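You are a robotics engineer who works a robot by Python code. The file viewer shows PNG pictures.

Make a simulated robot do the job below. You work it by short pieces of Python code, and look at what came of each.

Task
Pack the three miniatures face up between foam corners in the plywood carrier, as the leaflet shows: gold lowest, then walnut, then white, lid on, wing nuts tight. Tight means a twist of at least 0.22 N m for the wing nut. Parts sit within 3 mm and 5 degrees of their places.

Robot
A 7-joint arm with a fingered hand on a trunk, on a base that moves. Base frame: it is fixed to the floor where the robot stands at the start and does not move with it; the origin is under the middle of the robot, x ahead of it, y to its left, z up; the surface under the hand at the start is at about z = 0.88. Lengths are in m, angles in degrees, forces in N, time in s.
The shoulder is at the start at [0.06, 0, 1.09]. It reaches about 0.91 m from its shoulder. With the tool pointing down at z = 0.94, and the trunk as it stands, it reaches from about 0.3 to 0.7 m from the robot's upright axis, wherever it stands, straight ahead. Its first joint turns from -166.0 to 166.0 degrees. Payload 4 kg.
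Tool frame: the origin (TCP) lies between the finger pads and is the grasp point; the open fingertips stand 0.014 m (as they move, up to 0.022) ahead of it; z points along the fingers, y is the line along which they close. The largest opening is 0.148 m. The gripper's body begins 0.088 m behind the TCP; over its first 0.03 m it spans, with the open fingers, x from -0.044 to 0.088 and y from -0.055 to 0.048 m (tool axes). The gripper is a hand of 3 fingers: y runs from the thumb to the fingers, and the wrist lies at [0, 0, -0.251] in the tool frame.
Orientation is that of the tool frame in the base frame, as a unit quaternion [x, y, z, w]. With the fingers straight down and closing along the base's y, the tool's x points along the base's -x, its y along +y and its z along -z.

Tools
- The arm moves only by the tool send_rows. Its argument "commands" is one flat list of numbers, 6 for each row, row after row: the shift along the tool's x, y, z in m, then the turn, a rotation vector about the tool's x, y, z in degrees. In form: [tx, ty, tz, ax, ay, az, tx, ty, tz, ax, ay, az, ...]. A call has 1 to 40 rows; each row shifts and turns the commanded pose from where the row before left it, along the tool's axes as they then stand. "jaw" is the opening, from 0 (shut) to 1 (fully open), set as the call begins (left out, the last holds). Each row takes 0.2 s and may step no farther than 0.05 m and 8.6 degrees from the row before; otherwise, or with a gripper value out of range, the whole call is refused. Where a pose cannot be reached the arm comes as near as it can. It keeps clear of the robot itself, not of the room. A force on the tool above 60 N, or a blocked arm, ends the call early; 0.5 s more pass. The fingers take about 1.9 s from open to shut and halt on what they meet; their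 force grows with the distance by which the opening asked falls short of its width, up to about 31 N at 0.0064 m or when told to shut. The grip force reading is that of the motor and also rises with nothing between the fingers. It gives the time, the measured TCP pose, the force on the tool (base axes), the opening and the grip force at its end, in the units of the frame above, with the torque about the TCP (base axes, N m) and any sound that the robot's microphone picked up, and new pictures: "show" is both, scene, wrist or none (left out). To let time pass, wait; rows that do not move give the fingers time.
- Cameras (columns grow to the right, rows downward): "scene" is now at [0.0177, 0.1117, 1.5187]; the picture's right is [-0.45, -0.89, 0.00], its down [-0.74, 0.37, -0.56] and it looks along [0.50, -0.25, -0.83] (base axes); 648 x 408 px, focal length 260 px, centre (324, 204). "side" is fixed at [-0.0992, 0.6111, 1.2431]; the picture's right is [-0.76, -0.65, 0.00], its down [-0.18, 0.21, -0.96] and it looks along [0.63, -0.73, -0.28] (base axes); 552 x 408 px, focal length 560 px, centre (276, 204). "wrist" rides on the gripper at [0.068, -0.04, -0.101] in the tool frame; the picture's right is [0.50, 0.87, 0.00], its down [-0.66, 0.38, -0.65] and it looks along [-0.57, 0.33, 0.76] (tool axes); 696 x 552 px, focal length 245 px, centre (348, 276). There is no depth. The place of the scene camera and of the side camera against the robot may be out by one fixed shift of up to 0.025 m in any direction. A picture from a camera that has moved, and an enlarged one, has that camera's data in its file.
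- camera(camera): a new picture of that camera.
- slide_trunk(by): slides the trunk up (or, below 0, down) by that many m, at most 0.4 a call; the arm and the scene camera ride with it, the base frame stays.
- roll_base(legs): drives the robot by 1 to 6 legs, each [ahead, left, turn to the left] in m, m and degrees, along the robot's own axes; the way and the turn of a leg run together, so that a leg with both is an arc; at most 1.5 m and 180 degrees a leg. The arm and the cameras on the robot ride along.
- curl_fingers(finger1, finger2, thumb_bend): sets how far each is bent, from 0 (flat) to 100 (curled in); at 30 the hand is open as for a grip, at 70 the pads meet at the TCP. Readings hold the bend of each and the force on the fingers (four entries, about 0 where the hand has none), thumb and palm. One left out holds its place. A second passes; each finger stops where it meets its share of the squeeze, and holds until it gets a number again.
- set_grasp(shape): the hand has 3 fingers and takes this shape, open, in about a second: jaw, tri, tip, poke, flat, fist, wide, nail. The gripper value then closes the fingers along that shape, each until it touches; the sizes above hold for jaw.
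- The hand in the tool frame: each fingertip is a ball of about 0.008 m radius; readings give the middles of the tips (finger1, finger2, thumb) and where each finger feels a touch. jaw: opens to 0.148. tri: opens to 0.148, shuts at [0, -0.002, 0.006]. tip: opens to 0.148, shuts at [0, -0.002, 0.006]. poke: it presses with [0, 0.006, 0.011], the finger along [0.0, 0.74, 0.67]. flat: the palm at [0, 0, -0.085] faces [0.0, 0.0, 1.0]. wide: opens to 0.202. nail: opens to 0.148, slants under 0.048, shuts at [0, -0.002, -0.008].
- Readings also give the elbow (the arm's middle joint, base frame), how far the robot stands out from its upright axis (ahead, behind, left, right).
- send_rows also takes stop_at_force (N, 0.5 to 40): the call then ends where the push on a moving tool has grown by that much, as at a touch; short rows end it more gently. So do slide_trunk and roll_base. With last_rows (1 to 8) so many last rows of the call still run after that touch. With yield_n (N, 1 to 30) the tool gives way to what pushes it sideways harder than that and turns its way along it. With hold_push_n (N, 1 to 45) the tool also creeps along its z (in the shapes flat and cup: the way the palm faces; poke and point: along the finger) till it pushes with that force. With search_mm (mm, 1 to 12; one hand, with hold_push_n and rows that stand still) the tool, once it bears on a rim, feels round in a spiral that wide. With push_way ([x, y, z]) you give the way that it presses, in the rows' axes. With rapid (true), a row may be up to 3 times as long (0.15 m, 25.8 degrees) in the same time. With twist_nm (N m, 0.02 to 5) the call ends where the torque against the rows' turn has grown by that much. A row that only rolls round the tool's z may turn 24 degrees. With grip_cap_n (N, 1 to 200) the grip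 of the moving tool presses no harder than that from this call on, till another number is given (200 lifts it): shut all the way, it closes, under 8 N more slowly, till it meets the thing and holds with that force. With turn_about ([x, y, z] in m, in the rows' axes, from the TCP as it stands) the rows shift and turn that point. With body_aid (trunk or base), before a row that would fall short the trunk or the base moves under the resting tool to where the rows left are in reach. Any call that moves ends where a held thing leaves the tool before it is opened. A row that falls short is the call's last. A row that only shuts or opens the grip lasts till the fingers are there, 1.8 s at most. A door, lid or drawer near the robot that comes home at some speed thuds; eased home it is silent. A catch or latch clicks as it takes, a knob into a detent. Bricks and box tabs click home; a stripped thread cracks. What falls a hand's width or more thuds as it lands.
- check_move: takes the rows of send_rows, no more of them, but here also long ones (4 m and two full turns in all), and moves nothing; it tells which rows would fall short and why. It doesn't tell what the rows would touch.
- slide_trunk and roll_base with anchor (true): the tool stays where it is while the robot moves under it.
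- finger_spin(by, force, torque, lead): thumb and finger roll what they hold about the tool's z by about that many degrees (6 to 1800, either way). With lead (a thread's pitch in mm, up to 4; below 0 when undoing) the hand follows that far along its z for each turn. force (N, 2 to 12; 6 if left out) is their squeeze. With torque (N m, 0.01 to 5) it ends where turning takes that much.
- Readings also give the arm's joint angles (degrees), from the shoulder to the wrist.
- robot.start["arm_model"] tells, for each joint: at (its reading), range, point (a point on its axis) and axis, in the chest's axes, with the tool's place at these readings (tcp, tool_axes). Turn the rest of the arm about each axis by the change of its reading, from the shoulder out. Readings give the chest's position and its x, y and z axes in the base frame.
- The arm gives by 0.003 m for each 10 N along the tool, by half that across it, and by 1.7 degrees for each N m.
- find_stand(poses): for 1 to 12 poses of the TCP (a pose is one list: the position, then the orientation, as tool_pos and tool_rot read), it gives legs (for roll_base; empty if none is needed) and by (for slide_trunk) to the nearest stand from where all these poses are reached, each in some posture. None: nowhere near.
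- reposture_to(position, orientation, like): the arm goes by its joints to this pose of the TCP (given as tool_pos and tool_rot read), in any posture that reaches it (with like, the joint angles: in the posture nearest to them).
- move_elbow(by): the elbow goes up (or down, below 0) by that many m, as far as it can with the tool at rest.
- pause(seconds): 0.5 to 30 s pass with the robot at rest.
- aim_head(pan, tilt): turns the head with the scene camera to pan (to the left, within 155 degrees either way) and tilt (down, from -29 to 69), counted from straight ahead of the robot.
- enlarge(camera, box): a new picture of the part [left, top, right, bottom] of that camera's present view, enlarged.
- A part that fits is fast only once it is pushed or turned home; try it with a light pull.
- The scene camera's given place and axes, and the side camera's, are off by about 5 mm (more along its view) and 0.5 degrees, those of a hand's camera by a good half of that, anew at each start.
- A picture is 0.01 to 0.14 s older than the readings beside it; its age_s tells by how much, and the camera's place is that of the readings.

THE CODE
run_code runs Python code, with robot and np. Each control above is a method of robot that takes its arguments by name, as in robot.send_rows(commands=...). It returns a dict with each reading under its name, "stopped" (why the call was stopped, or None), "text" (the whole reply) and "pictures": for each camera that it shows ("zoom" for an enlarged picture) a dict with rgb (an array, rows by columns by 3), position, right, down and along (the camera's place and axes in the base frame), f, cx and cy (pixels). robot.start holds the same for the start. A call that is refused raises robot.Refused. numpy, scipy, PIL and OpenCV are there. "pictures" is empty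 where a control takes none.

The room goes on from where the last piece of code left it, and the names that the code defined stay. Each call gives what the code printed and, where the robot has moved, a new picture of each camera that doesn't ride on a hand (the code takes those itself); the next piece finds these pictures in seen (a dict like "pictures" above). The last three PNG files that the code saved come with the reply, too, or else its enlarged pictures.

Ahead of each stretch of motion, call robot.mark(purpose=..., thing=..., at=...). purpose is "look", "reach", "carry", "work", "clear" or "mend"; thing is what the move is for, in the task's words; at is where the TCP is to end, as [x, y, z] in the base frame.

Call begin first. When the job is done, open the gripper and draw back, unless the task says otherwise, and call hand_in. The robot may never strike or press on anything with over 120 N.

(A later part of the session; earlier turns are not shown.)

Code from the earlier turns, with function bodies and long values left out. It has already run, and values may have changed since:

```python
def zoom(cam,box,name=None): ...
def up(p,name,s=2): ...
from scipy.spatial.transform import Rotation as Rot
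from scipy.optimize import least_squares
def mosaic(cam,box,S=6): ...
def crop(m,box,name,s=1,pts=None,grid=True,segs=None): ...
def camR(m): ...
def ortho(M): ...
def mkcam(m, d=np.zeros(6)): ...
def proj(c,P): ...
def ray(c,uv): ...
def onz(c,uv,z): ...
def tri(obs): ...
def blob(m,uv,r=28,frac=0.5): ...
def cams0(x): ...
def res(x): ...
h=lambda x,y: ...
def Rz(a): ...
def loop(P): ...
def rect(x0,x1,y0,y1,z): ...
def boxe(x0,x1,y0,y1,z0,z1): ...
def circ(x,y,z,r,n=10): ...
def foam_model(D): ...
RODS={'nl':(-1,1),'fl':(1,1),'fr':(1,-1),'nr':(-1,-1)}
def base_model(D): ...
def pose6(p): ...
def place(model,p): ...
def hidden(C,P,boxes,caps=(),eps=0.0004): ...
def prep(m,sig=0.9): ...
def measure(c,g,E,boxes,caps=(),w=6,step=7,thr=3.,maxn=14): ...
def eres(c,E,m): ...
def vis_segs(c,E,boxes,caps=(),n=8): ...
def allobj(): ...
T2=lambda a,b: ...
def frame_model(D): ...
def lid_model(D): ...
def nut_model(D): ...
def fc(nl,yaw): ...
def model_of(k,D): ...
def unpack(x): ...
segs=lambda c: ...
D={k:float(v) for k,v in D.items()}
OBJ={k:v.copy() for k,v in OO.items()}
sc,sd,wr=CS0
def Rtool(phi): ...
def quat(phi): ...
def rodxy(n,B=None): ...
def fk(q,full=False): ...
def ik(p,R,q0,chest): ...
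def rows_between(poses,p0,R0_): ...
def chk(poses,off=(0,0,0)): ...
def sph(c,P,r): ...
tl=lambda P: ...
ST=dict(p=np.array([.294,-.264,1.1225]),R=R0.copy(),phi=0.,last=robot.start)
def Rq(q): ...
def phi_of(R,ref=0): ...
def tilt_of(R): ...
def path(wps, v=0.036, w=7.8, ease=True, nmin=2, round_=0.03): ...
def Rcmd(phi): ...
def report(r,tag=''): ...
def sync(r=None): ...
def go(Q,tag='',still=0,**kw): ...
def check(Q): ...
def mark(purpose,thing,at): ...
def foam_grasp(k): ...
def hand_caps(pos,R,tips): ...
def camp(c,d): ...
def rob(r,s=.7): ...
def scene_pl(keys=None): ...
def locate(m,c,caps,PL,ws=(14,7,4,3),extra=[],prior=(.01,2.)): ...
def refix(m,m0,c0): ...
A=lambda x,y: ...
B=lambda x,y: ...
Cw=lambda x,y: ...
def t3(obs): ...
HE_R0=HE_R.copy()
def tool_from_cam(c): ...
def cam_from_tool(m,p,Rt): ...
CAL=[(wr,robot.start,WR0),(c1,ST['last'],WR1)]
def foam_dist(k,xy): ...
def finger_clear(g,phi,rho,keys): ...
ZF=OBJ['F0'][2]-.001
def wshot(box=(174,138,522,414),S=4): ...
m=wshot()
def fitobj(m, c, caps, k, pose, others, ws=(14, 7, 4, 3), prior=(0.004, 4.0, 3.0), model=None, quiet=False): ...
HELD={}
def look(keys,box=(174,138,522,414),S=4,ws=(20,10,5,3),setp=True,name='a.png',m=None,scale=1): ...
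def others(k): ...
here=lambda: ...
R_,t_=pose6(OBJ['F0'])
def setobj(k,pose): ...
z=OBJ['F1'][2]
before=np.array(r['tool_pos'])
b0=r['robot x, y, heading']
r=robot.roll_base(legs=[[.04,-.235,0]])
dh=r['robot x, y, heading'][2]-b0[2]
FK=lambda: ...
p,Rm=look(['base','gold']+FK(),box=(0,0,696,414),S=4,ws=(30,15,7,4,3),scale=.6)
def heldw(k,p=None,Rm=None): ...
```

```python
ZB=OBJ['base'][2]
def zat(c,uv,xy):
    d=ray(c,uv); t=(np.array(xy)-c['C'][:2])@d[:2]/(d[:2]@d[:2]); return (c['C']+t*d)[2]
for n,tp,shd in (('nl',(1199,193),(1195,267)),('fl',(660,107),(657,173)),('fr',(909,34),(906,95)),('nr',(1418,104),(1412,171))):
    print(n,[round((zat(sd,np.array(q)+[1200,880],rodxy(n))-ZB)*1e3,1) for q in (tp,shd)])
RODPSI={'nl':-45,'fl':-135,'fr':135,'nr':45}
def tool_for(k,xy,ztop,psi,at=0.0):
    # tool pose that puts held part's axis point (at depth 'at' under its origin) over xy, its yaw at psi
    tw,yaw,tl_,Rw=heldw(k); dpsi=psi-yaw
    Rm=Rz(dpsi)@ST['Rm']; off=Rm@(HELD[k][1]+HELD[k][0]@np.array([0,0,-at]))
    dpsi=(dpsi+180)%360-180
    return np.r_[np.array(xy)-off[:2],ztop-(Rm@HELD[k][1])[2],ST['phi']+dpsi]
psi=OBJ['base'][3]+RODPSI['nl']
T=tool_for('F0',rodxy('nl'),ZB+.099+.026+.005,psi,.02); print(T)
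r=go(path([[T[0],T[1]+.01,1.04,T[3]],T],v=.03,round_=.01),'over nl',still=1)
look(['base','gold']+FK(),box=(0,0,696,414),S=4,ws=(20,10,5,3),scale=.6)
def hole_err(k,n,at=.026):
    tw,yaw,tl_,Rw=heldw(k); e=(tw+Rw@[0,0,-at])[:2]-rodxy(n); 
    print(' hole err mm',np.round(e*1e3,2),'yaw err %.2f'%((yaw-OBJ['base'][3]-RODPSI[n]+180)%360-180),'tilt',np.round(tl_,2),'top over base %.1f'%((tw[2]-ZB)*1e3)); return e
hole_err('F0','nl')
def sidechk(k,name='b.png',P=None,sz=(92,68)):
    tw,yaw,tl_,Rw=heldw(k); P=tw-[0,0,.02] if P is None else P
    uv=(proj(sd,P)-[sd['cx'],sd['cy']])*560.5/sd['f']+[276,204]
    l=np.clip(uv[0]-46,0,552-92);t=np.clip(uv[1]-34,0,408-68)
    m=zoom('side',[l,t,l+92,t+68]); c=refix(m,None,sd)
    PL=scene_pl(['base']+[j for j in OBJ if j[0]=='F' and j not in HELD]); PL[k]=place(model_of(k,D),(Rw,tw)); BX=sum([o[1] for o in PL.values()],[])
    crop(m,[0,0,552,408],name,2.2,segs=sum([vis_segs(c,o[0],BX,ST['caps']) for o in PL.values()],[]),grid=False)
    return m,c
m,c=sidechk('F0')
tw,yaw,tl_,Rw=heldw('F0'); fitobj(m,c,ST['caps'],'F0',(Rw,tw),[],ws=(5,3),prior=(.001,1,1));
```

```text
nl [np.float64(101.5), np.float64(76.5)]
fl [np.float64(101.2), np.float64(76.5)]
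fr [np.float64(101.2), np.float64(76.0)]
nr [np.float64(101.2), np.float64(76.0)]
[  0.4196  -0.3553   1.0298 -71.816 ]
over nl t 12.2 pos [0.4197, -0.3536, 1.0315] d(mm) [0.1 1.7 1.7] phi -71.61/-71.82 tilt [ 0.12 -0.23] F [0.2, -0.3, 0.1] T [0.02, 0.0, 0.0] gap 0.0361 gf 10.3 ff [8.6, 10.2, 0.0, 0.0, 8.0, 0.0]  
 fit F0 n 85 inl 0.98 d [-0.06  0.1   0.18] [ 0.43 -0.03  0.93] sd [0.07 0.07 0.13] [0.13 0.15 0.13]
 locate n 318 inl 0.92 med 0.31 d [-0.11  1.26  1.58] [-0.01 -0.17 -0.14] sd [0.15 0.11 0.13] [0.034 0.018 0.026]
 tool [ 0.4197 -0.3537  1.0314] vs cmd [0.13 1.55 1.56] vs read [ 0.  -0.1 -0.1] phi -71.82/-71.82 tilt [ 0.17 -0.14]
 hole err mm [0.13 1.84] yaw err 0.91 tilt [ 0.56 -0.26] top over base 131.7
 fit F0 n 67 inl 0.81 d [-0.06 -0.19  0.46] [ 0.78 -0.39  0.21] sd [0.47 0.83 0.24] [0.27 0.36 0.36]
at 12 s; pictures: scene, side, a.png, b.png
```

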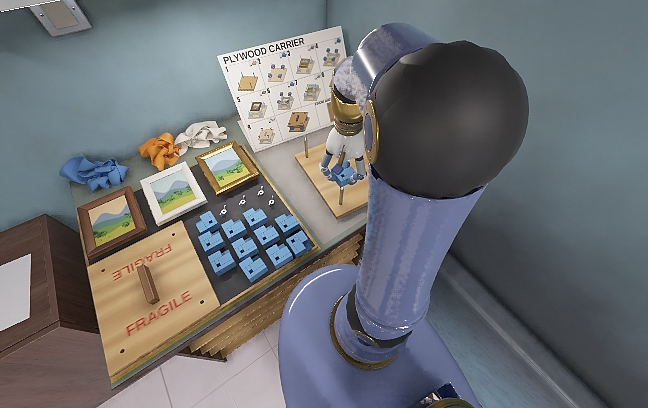

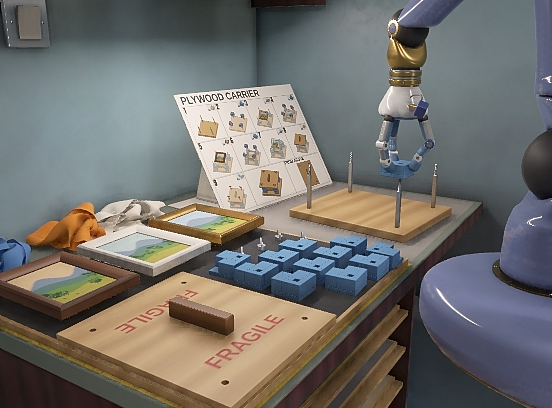

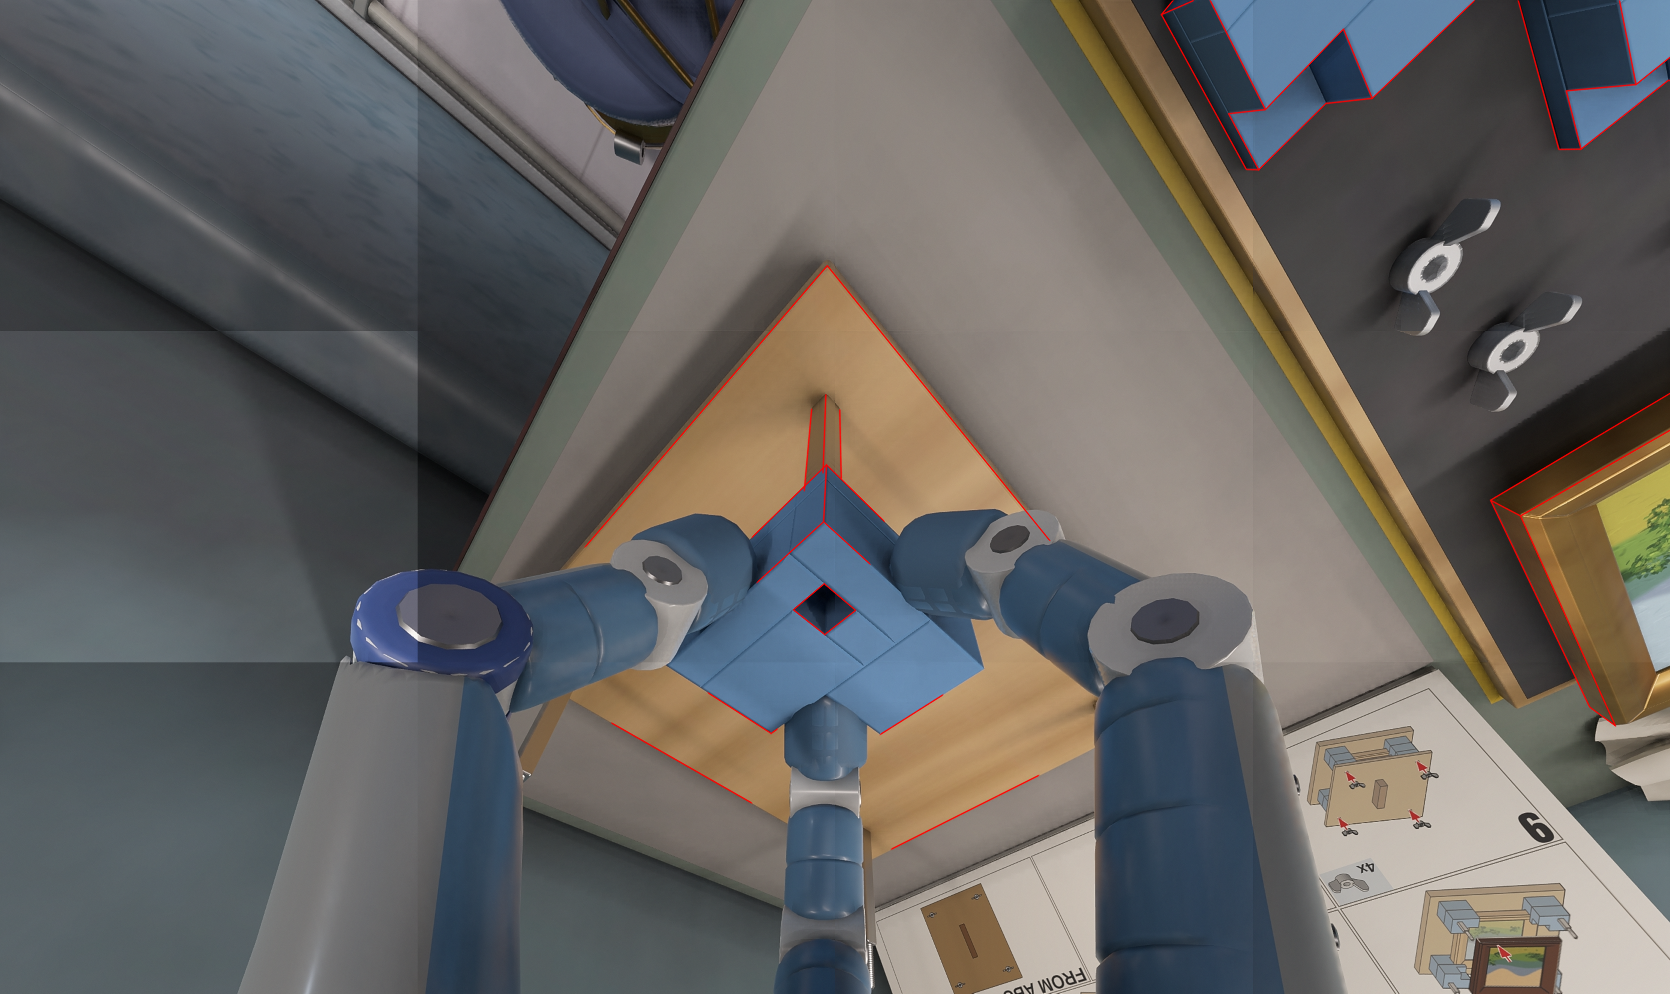

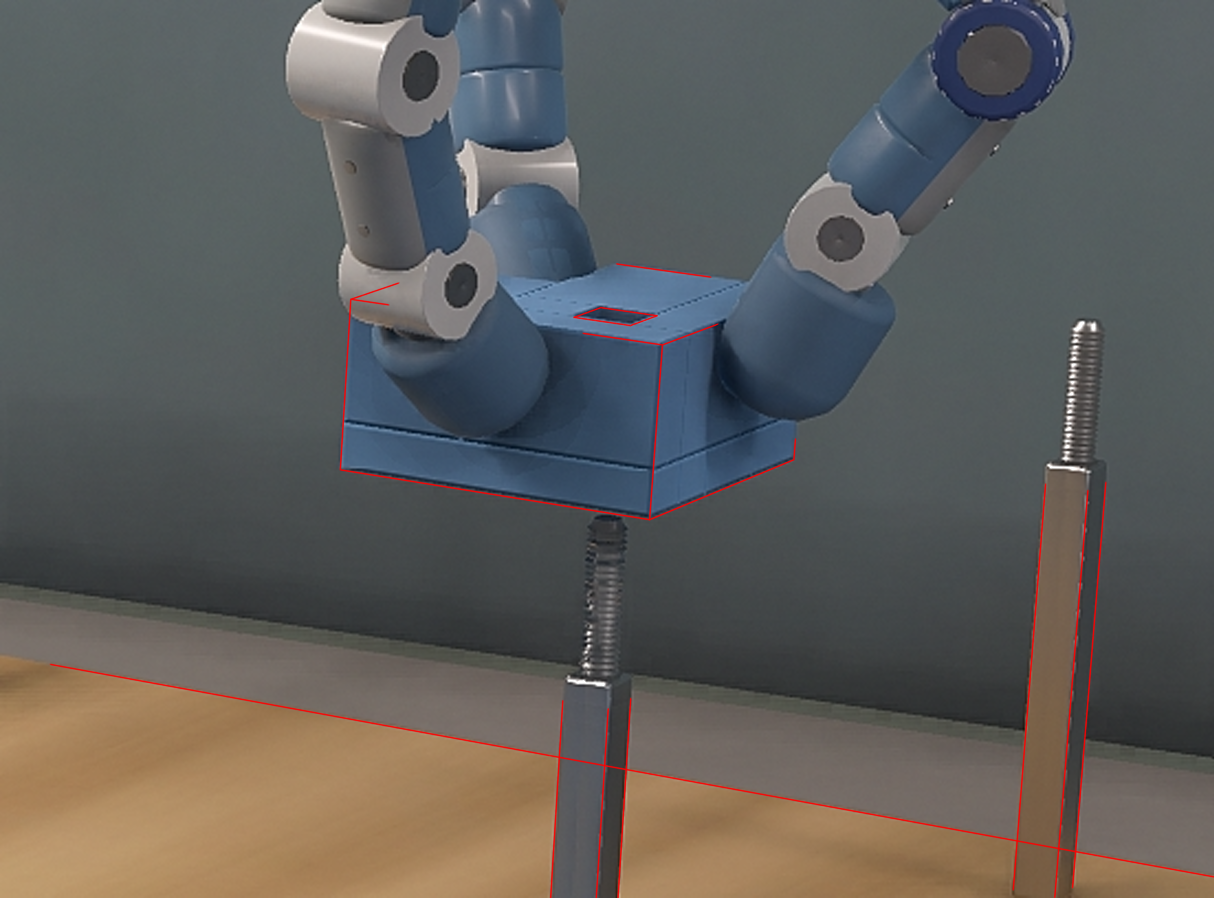

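```python
T=tool_for('F0',rodxy('nl'),ZB+.105,psi,.02)
Q=np.r_[[np.r_[T[:2],ST['p'][2]-.002,T[3]]],np.linspace(np.r_[T[:2],ST['p'][2]-.002,T[3]],T,6)[1:]]
r=go(Q,'onto tip',stop_at_force=4)
look(['base','gold']+FK(),box=(174,0,696,414),S=4,ws=(20,10,5,3),scale=.7)
hole_err('F0','nl'); m,c=sidechk('F0')
tw,yaw,tl_,Rw=heldw('F0'); fitobj(m,c,ST['caps'],'F0',(Rw,tw),[],ws=(5,3),prior=(.001,1,1));
```

```text
onto tip t 13.8 pos [0.4187, -0.356, 1.0032] d(mm) [-0.9 -0.4 -1.4] phi -72.75/-72.73 tilt [0.16 0.02] F [-0.2, -0.6, -0.6] T [0.02, 0.0, 0.01] gap 0.0358 gf 9.1 ff [8.1, 10.7, 0.1, 0.0, 8.0, 0.0]  
 fit F0 n 88 inl 0.95 d [ 0.07  0.04 -0.06] [-0.21  0.02 -0.1 ] sd [0.07 0.07 0.13] [0.14 0.14 0.13]
 locate n 220 inl 0.86 med 0.33 d [-0.54  0.34 -0.84] [-0.04 -0.06 -0.12] sd [0.17 0.12 0.15] [0.039 0.019 0.037]
 tool [ 0.4191 -0.3551  1.0037] vs cmd [-0.5   0.5  -0.91] vs read [0.4 0.9 0.5] phi -72.78/-72.73 tilt [ 0.12 -0.05]
 hole err mm [-0.46  0.49] yaw err -0.15 tilt [ 0.29 -0.16] top over base 104.0
 fit F0 n 69 inl 0.90 d [ 0.23 -0.28  0.33] [0.03 0.37 0.52] sd [0.45 0.82 0.25] [0.24 0.31 0.34]
at 14 s; pictures: scene, side, a.png, b.png
```

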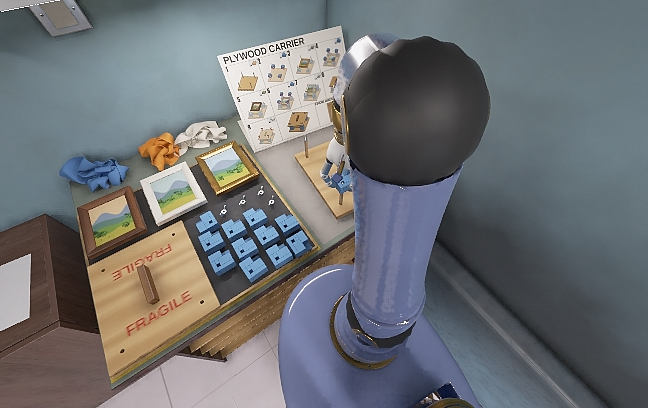

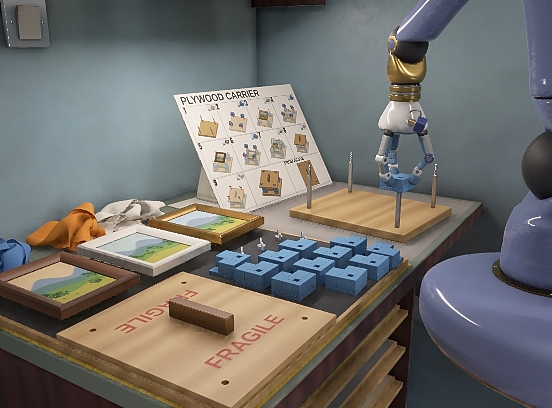

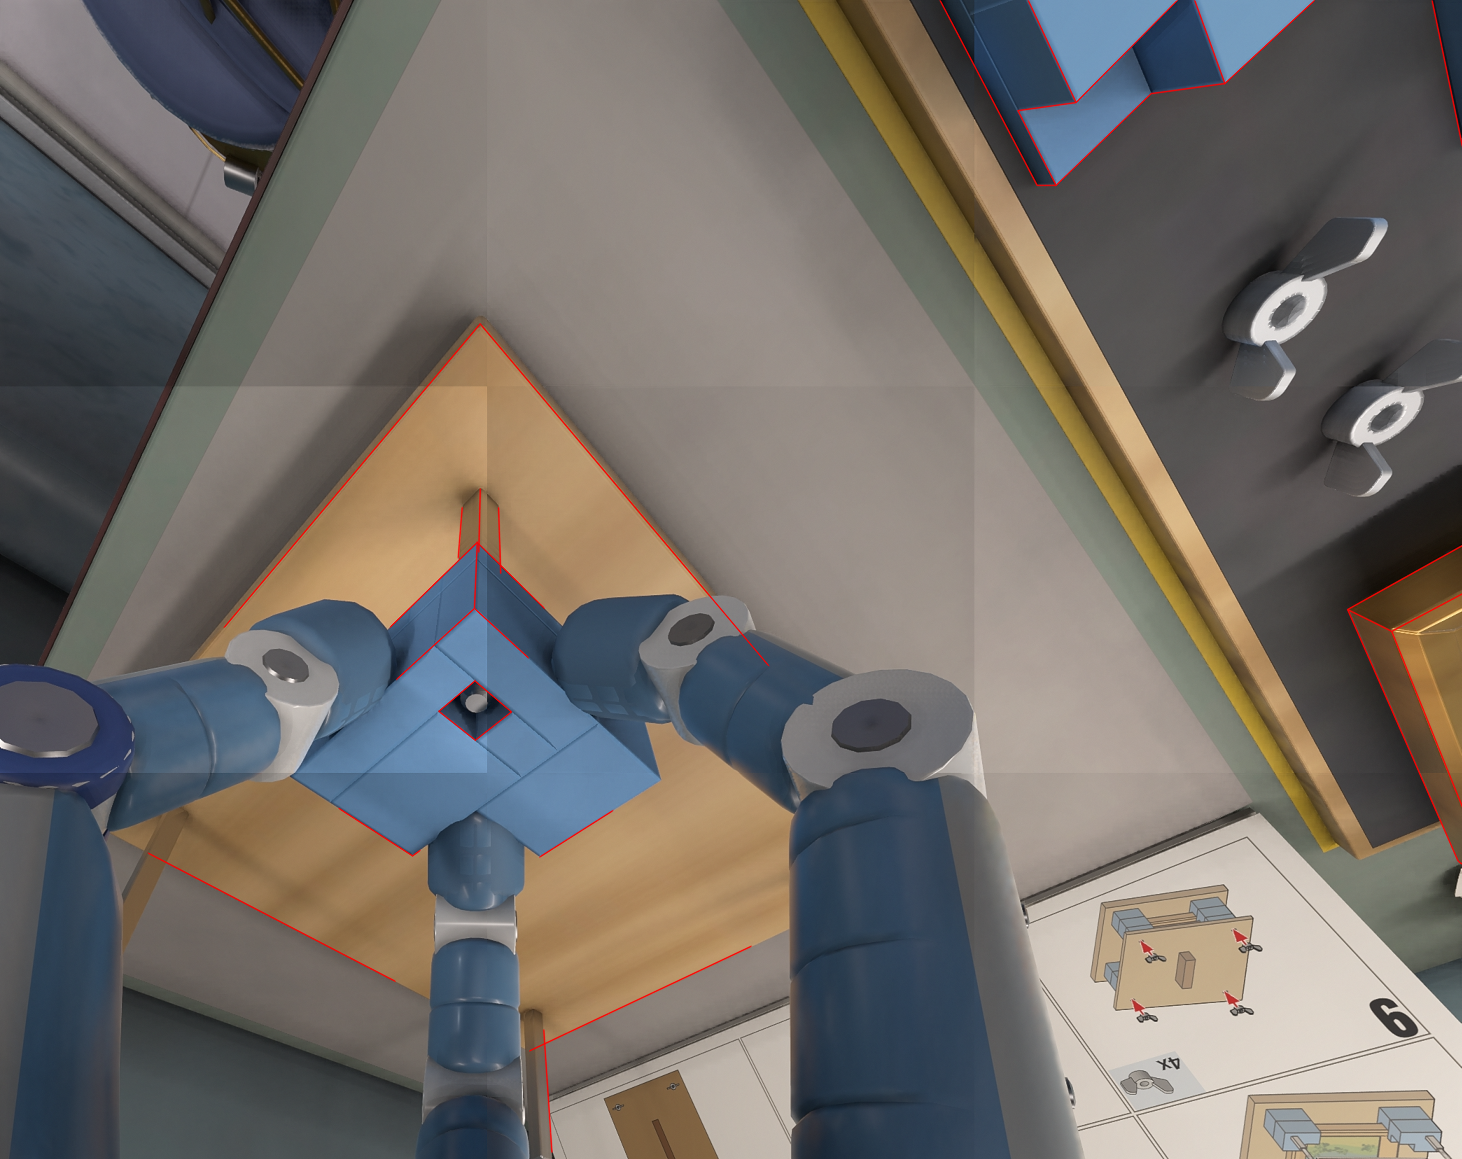

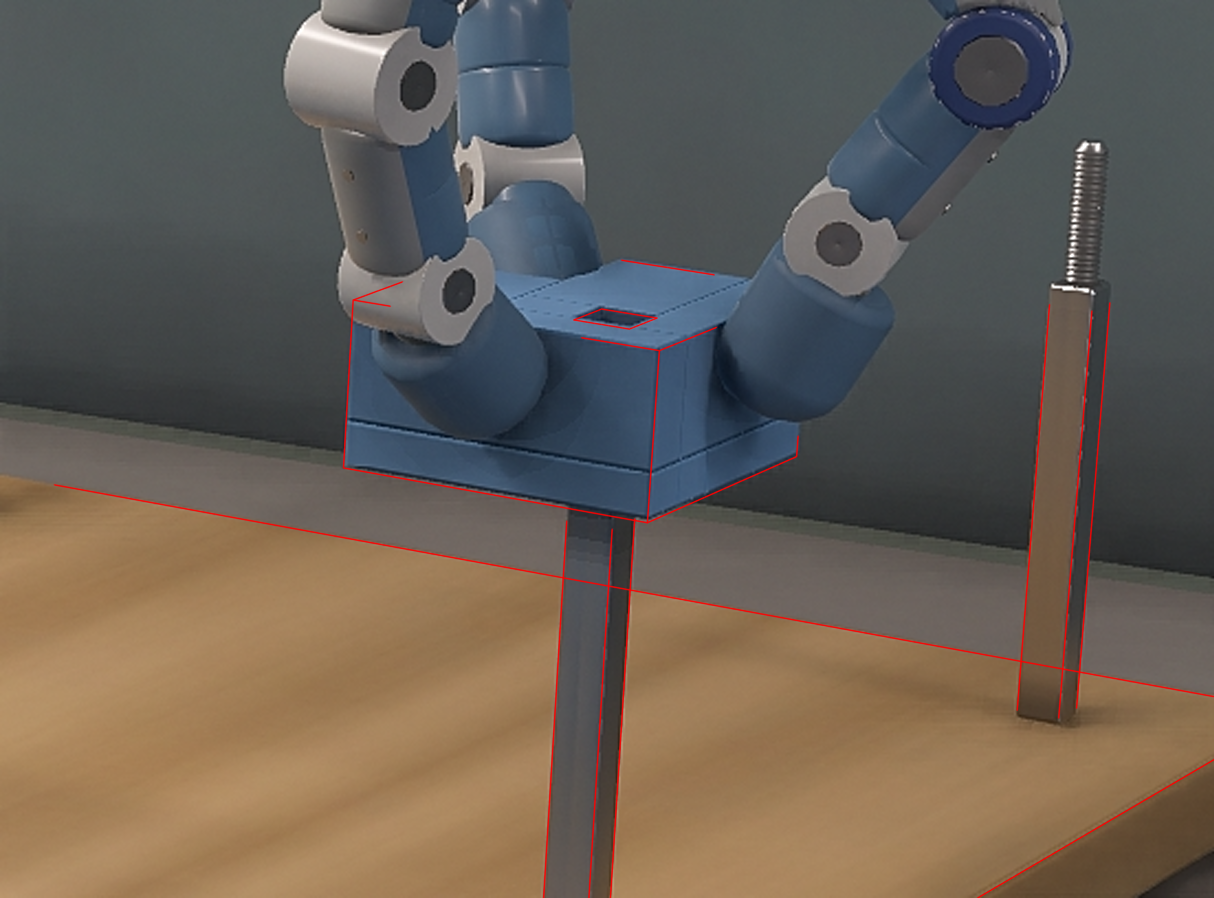

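```python
print('tip px',proj(ST['c'],np.r_[rodxy('nl'),ZB+.1012])*.7)
T=tool_for('F0',rodxy('nl'),ZB+.0252,psi,.026); z0=ST['p'][2]
zs=np.r_[z0-.0005,z0-.002,z0-.005,np.linspace(z0-.010,T[2]+.003,14),T[2]+.001,T[2]]
r=go([np.r_[T[:2],z,T[3]] for z in zs],'slide down',stop_at_force=5)
if r['stopped']: print(r['text']); sync()
look(['base'],box=(174,0,522,414),S=4,ws=(20,10,5,3),scale=.7)
hole_err('F0','nl'); m,c=sidechk('F0')
```

```text
tip px [475.9313 705.2462]
slide down t 18.4 pos [0.4195, -0.3559, 0.9253] d(mm) [-0.  -0.3  0.4] phi -72.75/-72.58 tilt [0.16 0.02] F [-2.9, 3.5, 2.4] T [0.05, 0.01, 0.01] gap 0.037 gf 9.8 ff [8.8, 11.5, 0.0, 0.0, 9.3, 0.0] STOP stopped in row 19: the force on the tool changed by as much as was asked; the commanded pose now lies on the row's line, as far along as the tool got
time_s: 18.4
tool_pos: [0.4195, -0.3559, 0.9253]
tool_rot: [0.593, 0.805, 0.001, -0.001]
ft_force: [-2.9, 3.5, 2.4]
wrist_torque: [0.05, 0.01, 0.01]
finger_gap: 0.037
gripper_force: 9.8
shape: jaw
bend: [61.0, 61.0, 60.0]
finger forces: [8.8, 11.5, 0.0, 0.0, 9.3, 0.0]
fingertips: [[0.0211, 0.013, 0.005], [-0.0216, 0.0125, 0.0043], [-0.0012, -0.0234, 0.0049]]
touch: [[0.0161, 0.0107, 0.0049], [-0.0187, 0.0109, 0.0052], [-0.0018, -0.019, 0.0055]]
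joint angles: [-21.5, 18.6, -46.9, 128.5, 21.3, 40.6, -57.7]
elbow: [0.2318, -0.2151, 1.3985]
joints allow a turn about the tool's z of: [270.0, -130.0]
trunk travel left (down, up): [-0.525, 0.065]
robot x, y, heading: [0.0401, -0.2377, 0.3]
stands out: [0.438, 0.318, 0.318, 0.319]
chest position: [0.0402, -0.2381, 1.0903]
chest axes: [[1.0, -0.0006, 0.0002], [0.0006, 1.0, -0.0003], [-0.0002, 0.0003, 1.0]]
head pan, tilt: [-26.7, 55.9]
stopped in row 19: the force on the tool changed by as much as was asked; the commanded pose now lies on the row's line, as far along as the tool got
 fit F0 n 71 inl 0.82 d [0.16 0.37 0.47] [-0.67 -0.13 -0.14] sd [0.07 0.07 0.14] [0.16 0.14 0.14]
 locate n 41 inl 0.73 med 0.49 d [ 1.27 -0.94  3.25] [-0.68  0.06 -0.71] sd [0.39 0.39 2.04] [0.37  0.103 0.255]
 tool [ 0.4199 -0.3561  0.9276] vs cmd [ 0.35 -0.17  2.34] vs read [ 0.4 -0.2  2.3] phi -73.16/-72.58 tilt [0.77 0.21]
 hole err mm [ 0.48 -0.11] yaw err -0.68 tilt [ 0.26 -0.02] top over base 28.5
at 18 s; pictures: scene, side, a.png, b.png
```

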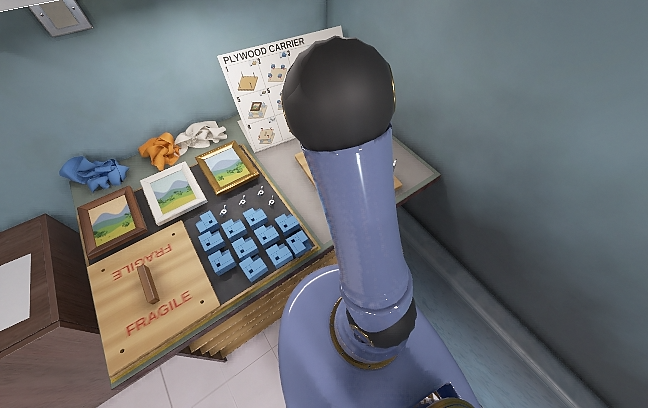

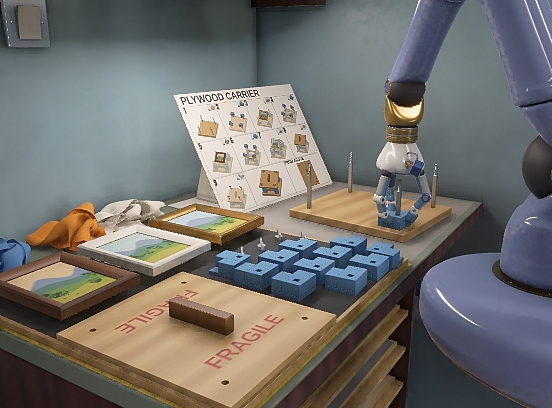

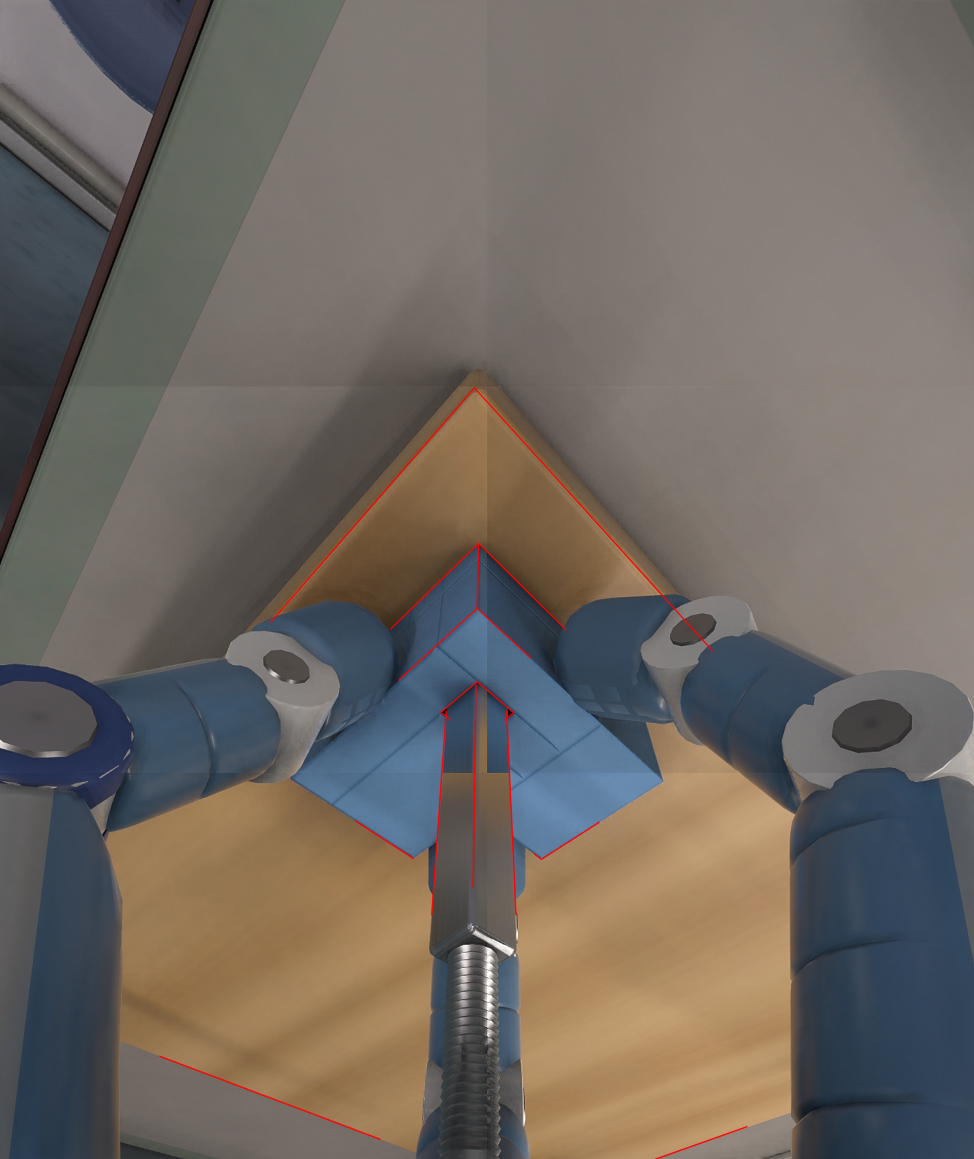

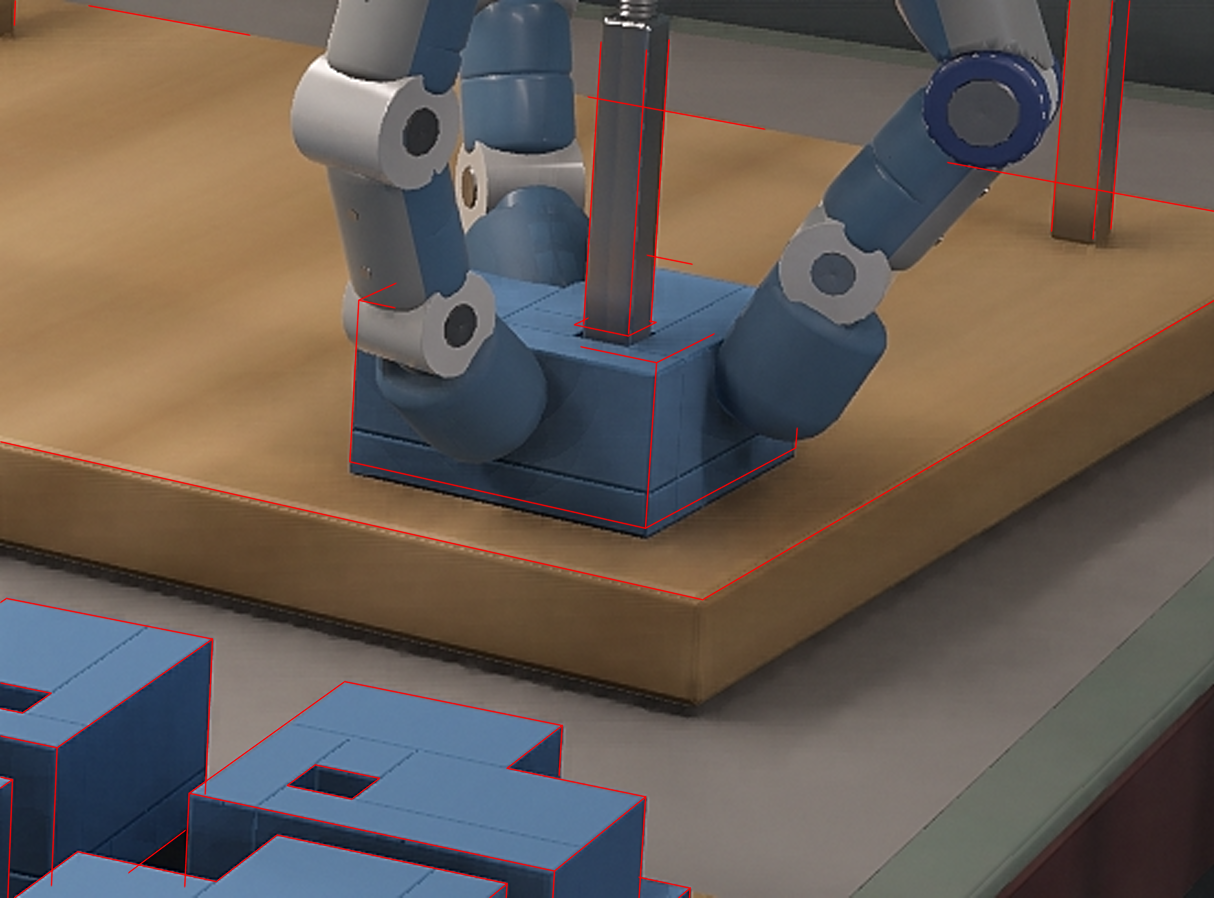

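```python
def Rread(m): return ortho(camR(m)).T@HE_R0
for e in CAL:
    c,r_,m_=e[:3]; p,Rm=tool_from_cam(c)
    if e is CAL[0] or e is CAL[1]: pass
    print(np.round((p-np.array(r_['tool_pos']))*1e3,2),np.round((p-(m_['position']-Rread(m_)@np.array([.0682,-.0392,-.1027])))*1e3,2),np.round(np.degrees(Rot.from_matrix(Rm@Rread(m_).T).as_rotvec()),2),np.round(np.degrees(Rot.from_matrix(Rread(m_).T@Rm).as_rotvec()),2))
LAYER={n:0 for n in RODS}
def seated(k,n):
    LAYER[n]+=1; OBJ[k]=np.r_[rodxy(n),ZB+.026*LAYER[n],OBJ['base'][3]+RODPSI[n]]; HELD.pop(k,None); DONE[k]=n
DONE={}
ST['p']=np.array(ST['last']['tool_pos'])
NOTCH={'f2':-30,'th':90,'f1':-150}
def leave_and_hover(k,fing='f2',gap=49,dphi=0,dxy=(0,0),zh=.958,zup=1.035,thing='foam corner',openrows=2):
    p=ST['p'].copy(); ph0=ST['phi']
    g=foam_grasp(k)+np.array(dxy); ph=OBJ[k][3]+NOTCH[fing]+dphi
    mark('clear',thing,[p[0],p[1],zup])
    r=go([here()]*openrows+list(path([[p[0],p[1],zup-.012,ph0]],v=.035,ease=True)),'release',jaw=gap/148)
    if r['stopped']: return r
    mark('reach','foam corner',[*g,ZF])
    d=g-p[:2]; L=np.linalg.norm(d); e=d/L
    # stay high until clear of the carrier's left edge
    s=np.clip((-.27-p[1])/d[1],.15,.8)
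    Q=path([[*(p[:2]+e*.01),zup+.01,ph0],[*(p[:2]+d*s),zup+.01,ph0+(ph-ph0)*s],[*g,zh+.03,ph],[*g,zh,ph]],round_=.05)
    print(len(Q),check(Q))
    return go(Q,'hover')
seated('F0','nl')
r=leave_and_hover('F4')
```

```text
[ 0.35  0.59 -0.71] [ 0.35  0.99 -1.11] [-0.02  0.   -0.06] [0.02 0.   0.06]
[-0.25  0.2  -0.4 ] [-0.64  0.04 -0.13] [ 0.01 -0.02  0.06] [-0.02  0.   -0.06]
[-1.3  -0.04 -1.4 ] [ 1.32 -0.83  0.61] [0.14 0.05 0.11] [-0.01  0.15 -0.11]
[-1.19 -0.02 -1.42] [ 1.24 -1.01  0.7 ] [0.15 0.02 0.1 ] [-0.04  0.15 -0.1 ]
[-0.68 -0.72 -0.57] [ 1.59 -0.98 -0.61] [ 0.02 -0.07 -0.03] [-0.07  0.    0.03]
[ 0.04 -0.14 -0.12] [ 0.36  0.4  -1.04] [ 0.01 -0.07 -0.04] [-0.07 -0.01  0.04]
[0.36 0.91 0.54] [-0.02  0.61 -0.53] [ 0.14  0.   -0.07] [-0.04  0.13  0.07]
[ 0.35 -0.17  2.34] [ 1.52 -0.34  0.59] [ 0.65  0.27 -0.37] [0.07 0.7  0.38]
release t 21.1 pos [0.4186, -0.3576, 1.0238] d(mm) [-0.9 -1.7  0.8] phi -72.75/-72.58 tilt [ 0.09 -0.07] F [-0.7, -0.8, 0.3] T [0.0, 0.02, 0.0] gap 0.0499 gf 0.0 ff [0.0, 0.1, 0.0, 0.0, 0.0, 0.0]  
14 every row is in reach
hover t 24.3 pos [0.3915, 0.0085, 0.9589] d(mm) [2.  0.1 0.9] phi -67.00/-66.96 tilt [ 0.1  -0.06] F [0.0, -0.3, -0.1] T [0.04, -0.05, -0.07] gap 0.0499 gf 0.0 ff [0.0, 0.1, 0.0, 0.0, 0.0, 0.0]
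at 24 s; pictures: scene, side
```

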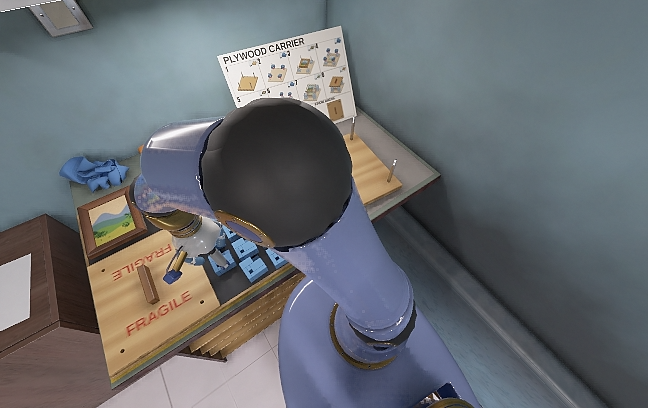

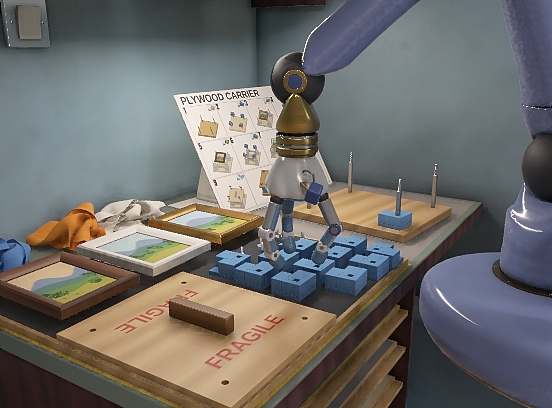

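```python
def look(keys,box=(174,138,522,414),S=4,ws=(16,8,4,3),setp=True,name='a.png',m=None,scale=.7,prior=(.0005,.06),hws=None):
    m=m or wshot(box,S); p0=ST['p']; Rt=Rread(m)
    pr=(np.array(ST['last']['tool_pos'])+m['position']-Rt@np.array([.0682,-.0392,-.1027]))/2+[.0002,-.0001,-.0002]
    c=cam_from_tool(m,pr,Rt); caps=hand_caps(pr,Rt,ST['last']['fingertips'])
    PL=scene_pl(keys); extra=[]
    for k,(Rh,th) in list(HELD.items()):
        rb=place(base_model(D),OBJ['base'])[1][1:]
        Rw,tw=fitobj(m,c,caps,k,(Rt@Rh,pr+Rt@th),rb,ws=hws or ws); HELD[k]=(Rt.T@Rw,Rt.T@(tw-pr))
        extra+=place(model_of(k,D),(Rw,tw))[1]
    extra+=sum([o[1] for k,o in scene_pl([k for k in OBJ if k not in keys and k not in HELD]).items()],[])
    c=locate(m,c,caps,PL,ws=(8,4,3),extra=extra,prior=prior)
    p,Rm=tool_from_cam(c); caps=hand_caps(p,Rm,ST['last']['fingertips'])
    print(' tool',p,'vs cmd',np.round((p-p0)*1e3,2),'vs read',np.round((p-pr)*1e3,1),'phi %.2f/%.2f'%(phi_of(Rm,ST['phi']),ST['phi']),'tilt',np.round(tilt_of(Rm),2))
    for k,(Rh,th) in HELD.items(): PL[k]=place(model_of(k,D),(Rm@Rh,p+Rm@th))
    BX=sum([o[1] for o in PL.values()],[])+extra
    if name: crop(m,[0,0,9999,9999],name,scale,segs=sum([vis_segs(c,o[0],BX,caps) for o in PL.values()],[]),grid=False)
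    CAL.append((dict(c,rgb=None),{k:v for k,v in ST['last'].items() if k!='pictures'},{k:v for k,v in m.items() if k not in('rgb','g')},p0.copy(),ST['R'].copy()))
    if setp: ST['p']=p
    ST['Rm']=Rm; ST['pm']=p; ST['m']=m; ST['c']=c; ST['caps']=caps
    return p,Rm
TRAY=lambda:[k for k in OBJ if k[0]=='F' and k not in HELD and k not in DONE]
def refit(k,ws=(10,5,3),quiet=False):
    z=OBJ[k][2]; setobj(k,fitobj(ST['m'],ST['c'],ST['caps'],k,pose6(OBJ[k]),others(k),ws=ws,prior=(.004,4,.1),quiet=quiet)); OBJ[k][2]=z
def sidebase(keys=None,name=None):
    m=mosaic('side',[280,140,464,276]); c=refix(m,None,sd); g=prep(m)
    caps=hand_caps(np.array(ST['last']['tool_pos']),ST['R'],ST['last']['fingertips'])
    ks=['base']+[k for k in DONE]
    for k in (keys or ks): fitobj(m,c,caps,k,pose6(OBJ[k]),others(k),ws=(6,4,3),prior=(.001,2,.5))
    if name:
        PL=scene_pl(ks); BX=sum([o[1] for o in PL.values()],[]); crop(m,[0,0,9999,9999],name,1.3,segs=sum([vis_segs(c,o[0],BX,caps) for o in PL.values()],[]),grid=False)
    return m,c
def grab(k,fing='f2',dphi=0,pre=True):
    if pre:
        look([j for j in TRAY() if j!=k]+['lid','gold','white','base'] if 'gold' not in DONE else [j for j in TRAY() if j!=k]+[j for j in ('lid','white','walnut') if j not in DONE],box=(174,138,522,414),name=None); refit(k)
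    g=foam_grasp(k); ph=OBJ[k][3]+NOTCH[fing]+dphi
    oth=[j for j in TRAY() if j!=k]
    cl=finger_clear(g,ph,.034,oth) if oth else []
    print(' clear',[(float(a),b) for a,b in cl])
    if cl and min(a for a,b in cl)<11: print('too tight'); return None
    z0=ST['p'][2]
    r=go([np.r_[g,z,ph] for z in (z0-.006,z0-.018,ZF+.011,ZF+.005,ZF+.001,ZF)],'down')
    if r['stopped'] or np.linalg.norm(r['ft_force'])>3: print('contact'); return None
    r=go([here()],'close',jaw=0,grip_cap_n=10)
    R_,t_=pose6(OBJ[k]); Rt=Rcmd(ph); HELD[k]=(Rt.T@R_,Rt.T@(t_-np.r_[g,ZF]))
    return r
sidebase(name='b.png')
r=grab('F4')
look(TRAY()+['lid'])
print(heldw('F4')[:3])
```

```text
fit base n 160 inl 0.89 d [ 0.02 -0.18 -0.45] [-0.26 -0.01  0.03] sd [0.29 0.52 0.21] [0.05 0.06 0.03]
 fit F0 n 113 inl 0.99 d [ 0.29 -0.14  0.65] [-0.21  0.   -1.56] sd [0.42 0.78 0.29] [0.18 0.2  0.21]
 locate n 660 inl 0.90 med 0.24 d [-1.24 -0.6   0.36] [-0.06 -0.05 -0.04] sd [0.09 0.09 0.07] [0.022 0.027 0.012]
 tool [0.3899 0.0076 0.9591] vs cmd [ 0.47 -0.71  1.07] vs read [-1.2 -0.5  0.3] phi -66.99/-66.96 tilt [ 0.17 -0.11]
 fit F4 n 145 inl 0.94 d [-0.09  0.24  0.13] [-0.04 -0.05 -0.1 ] sd [0.06 0.06 0.15] [0.08 0.07 0.09]
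 clear [(42.3, 'F8'), (20.8, 'F5'), (28.4, 'F1')]
down t 25.8 pos [0.3902, 0.0072, 0.9186] d(mm) [ 0.8 -1.4  0.7] phi -67.00/-67.06 tilt [ 0.1  -0.06] F [-0.8, 0.5, -0.4] T [0.0, -0.02, -0.01] gap 0.0499 gf 0.1 ff [0.0, 0.0, 0.0, 0.0, 0.1, 0.0]  
close t 26.9 pos [0.39, 0.0074, 0.9187] d(mm) [ 0.6 -1.2  0.8] phi -66.84/-67.06 tilt [ 0.19 -0.13] F [0.6, 0.8, 0.4] T [-0.01, 0.01, -0.01] gap 0.0376 gf 7.0 ff [4.3, 4.0, 0.1, 0.1, 3.8, 0.1]  
 fit F4 n 89 inl 0.97 d [ 0.24 -0.92  0.32] [ 0.11  0.01 -0.27] sd [0.09 0.07 0.15] [0.15 0.15 0.14]
 locate n 476 inl 0.94 med 0.20 d [-0.08 -0.16 -0.25] [-0.02 -0.07 -0.12] sd [0.08 0.08 0.08] [0.022 0.028 0.014]
 tool [0.3893 0.007  0.918 ] vs cmd [-0.05 -1.61  0.13] vs read [-0.  -0.  -0.3] phi -66.98/-67.06 tilt [ 0.27 -0.1 ]
(array([0.3836, 0.0106, 0.9193]), np.float64(-37.239978237918805), array([ 0.3744, -0.0853]))
at 27 s; pictures: scene, side, b.png, a.png
```

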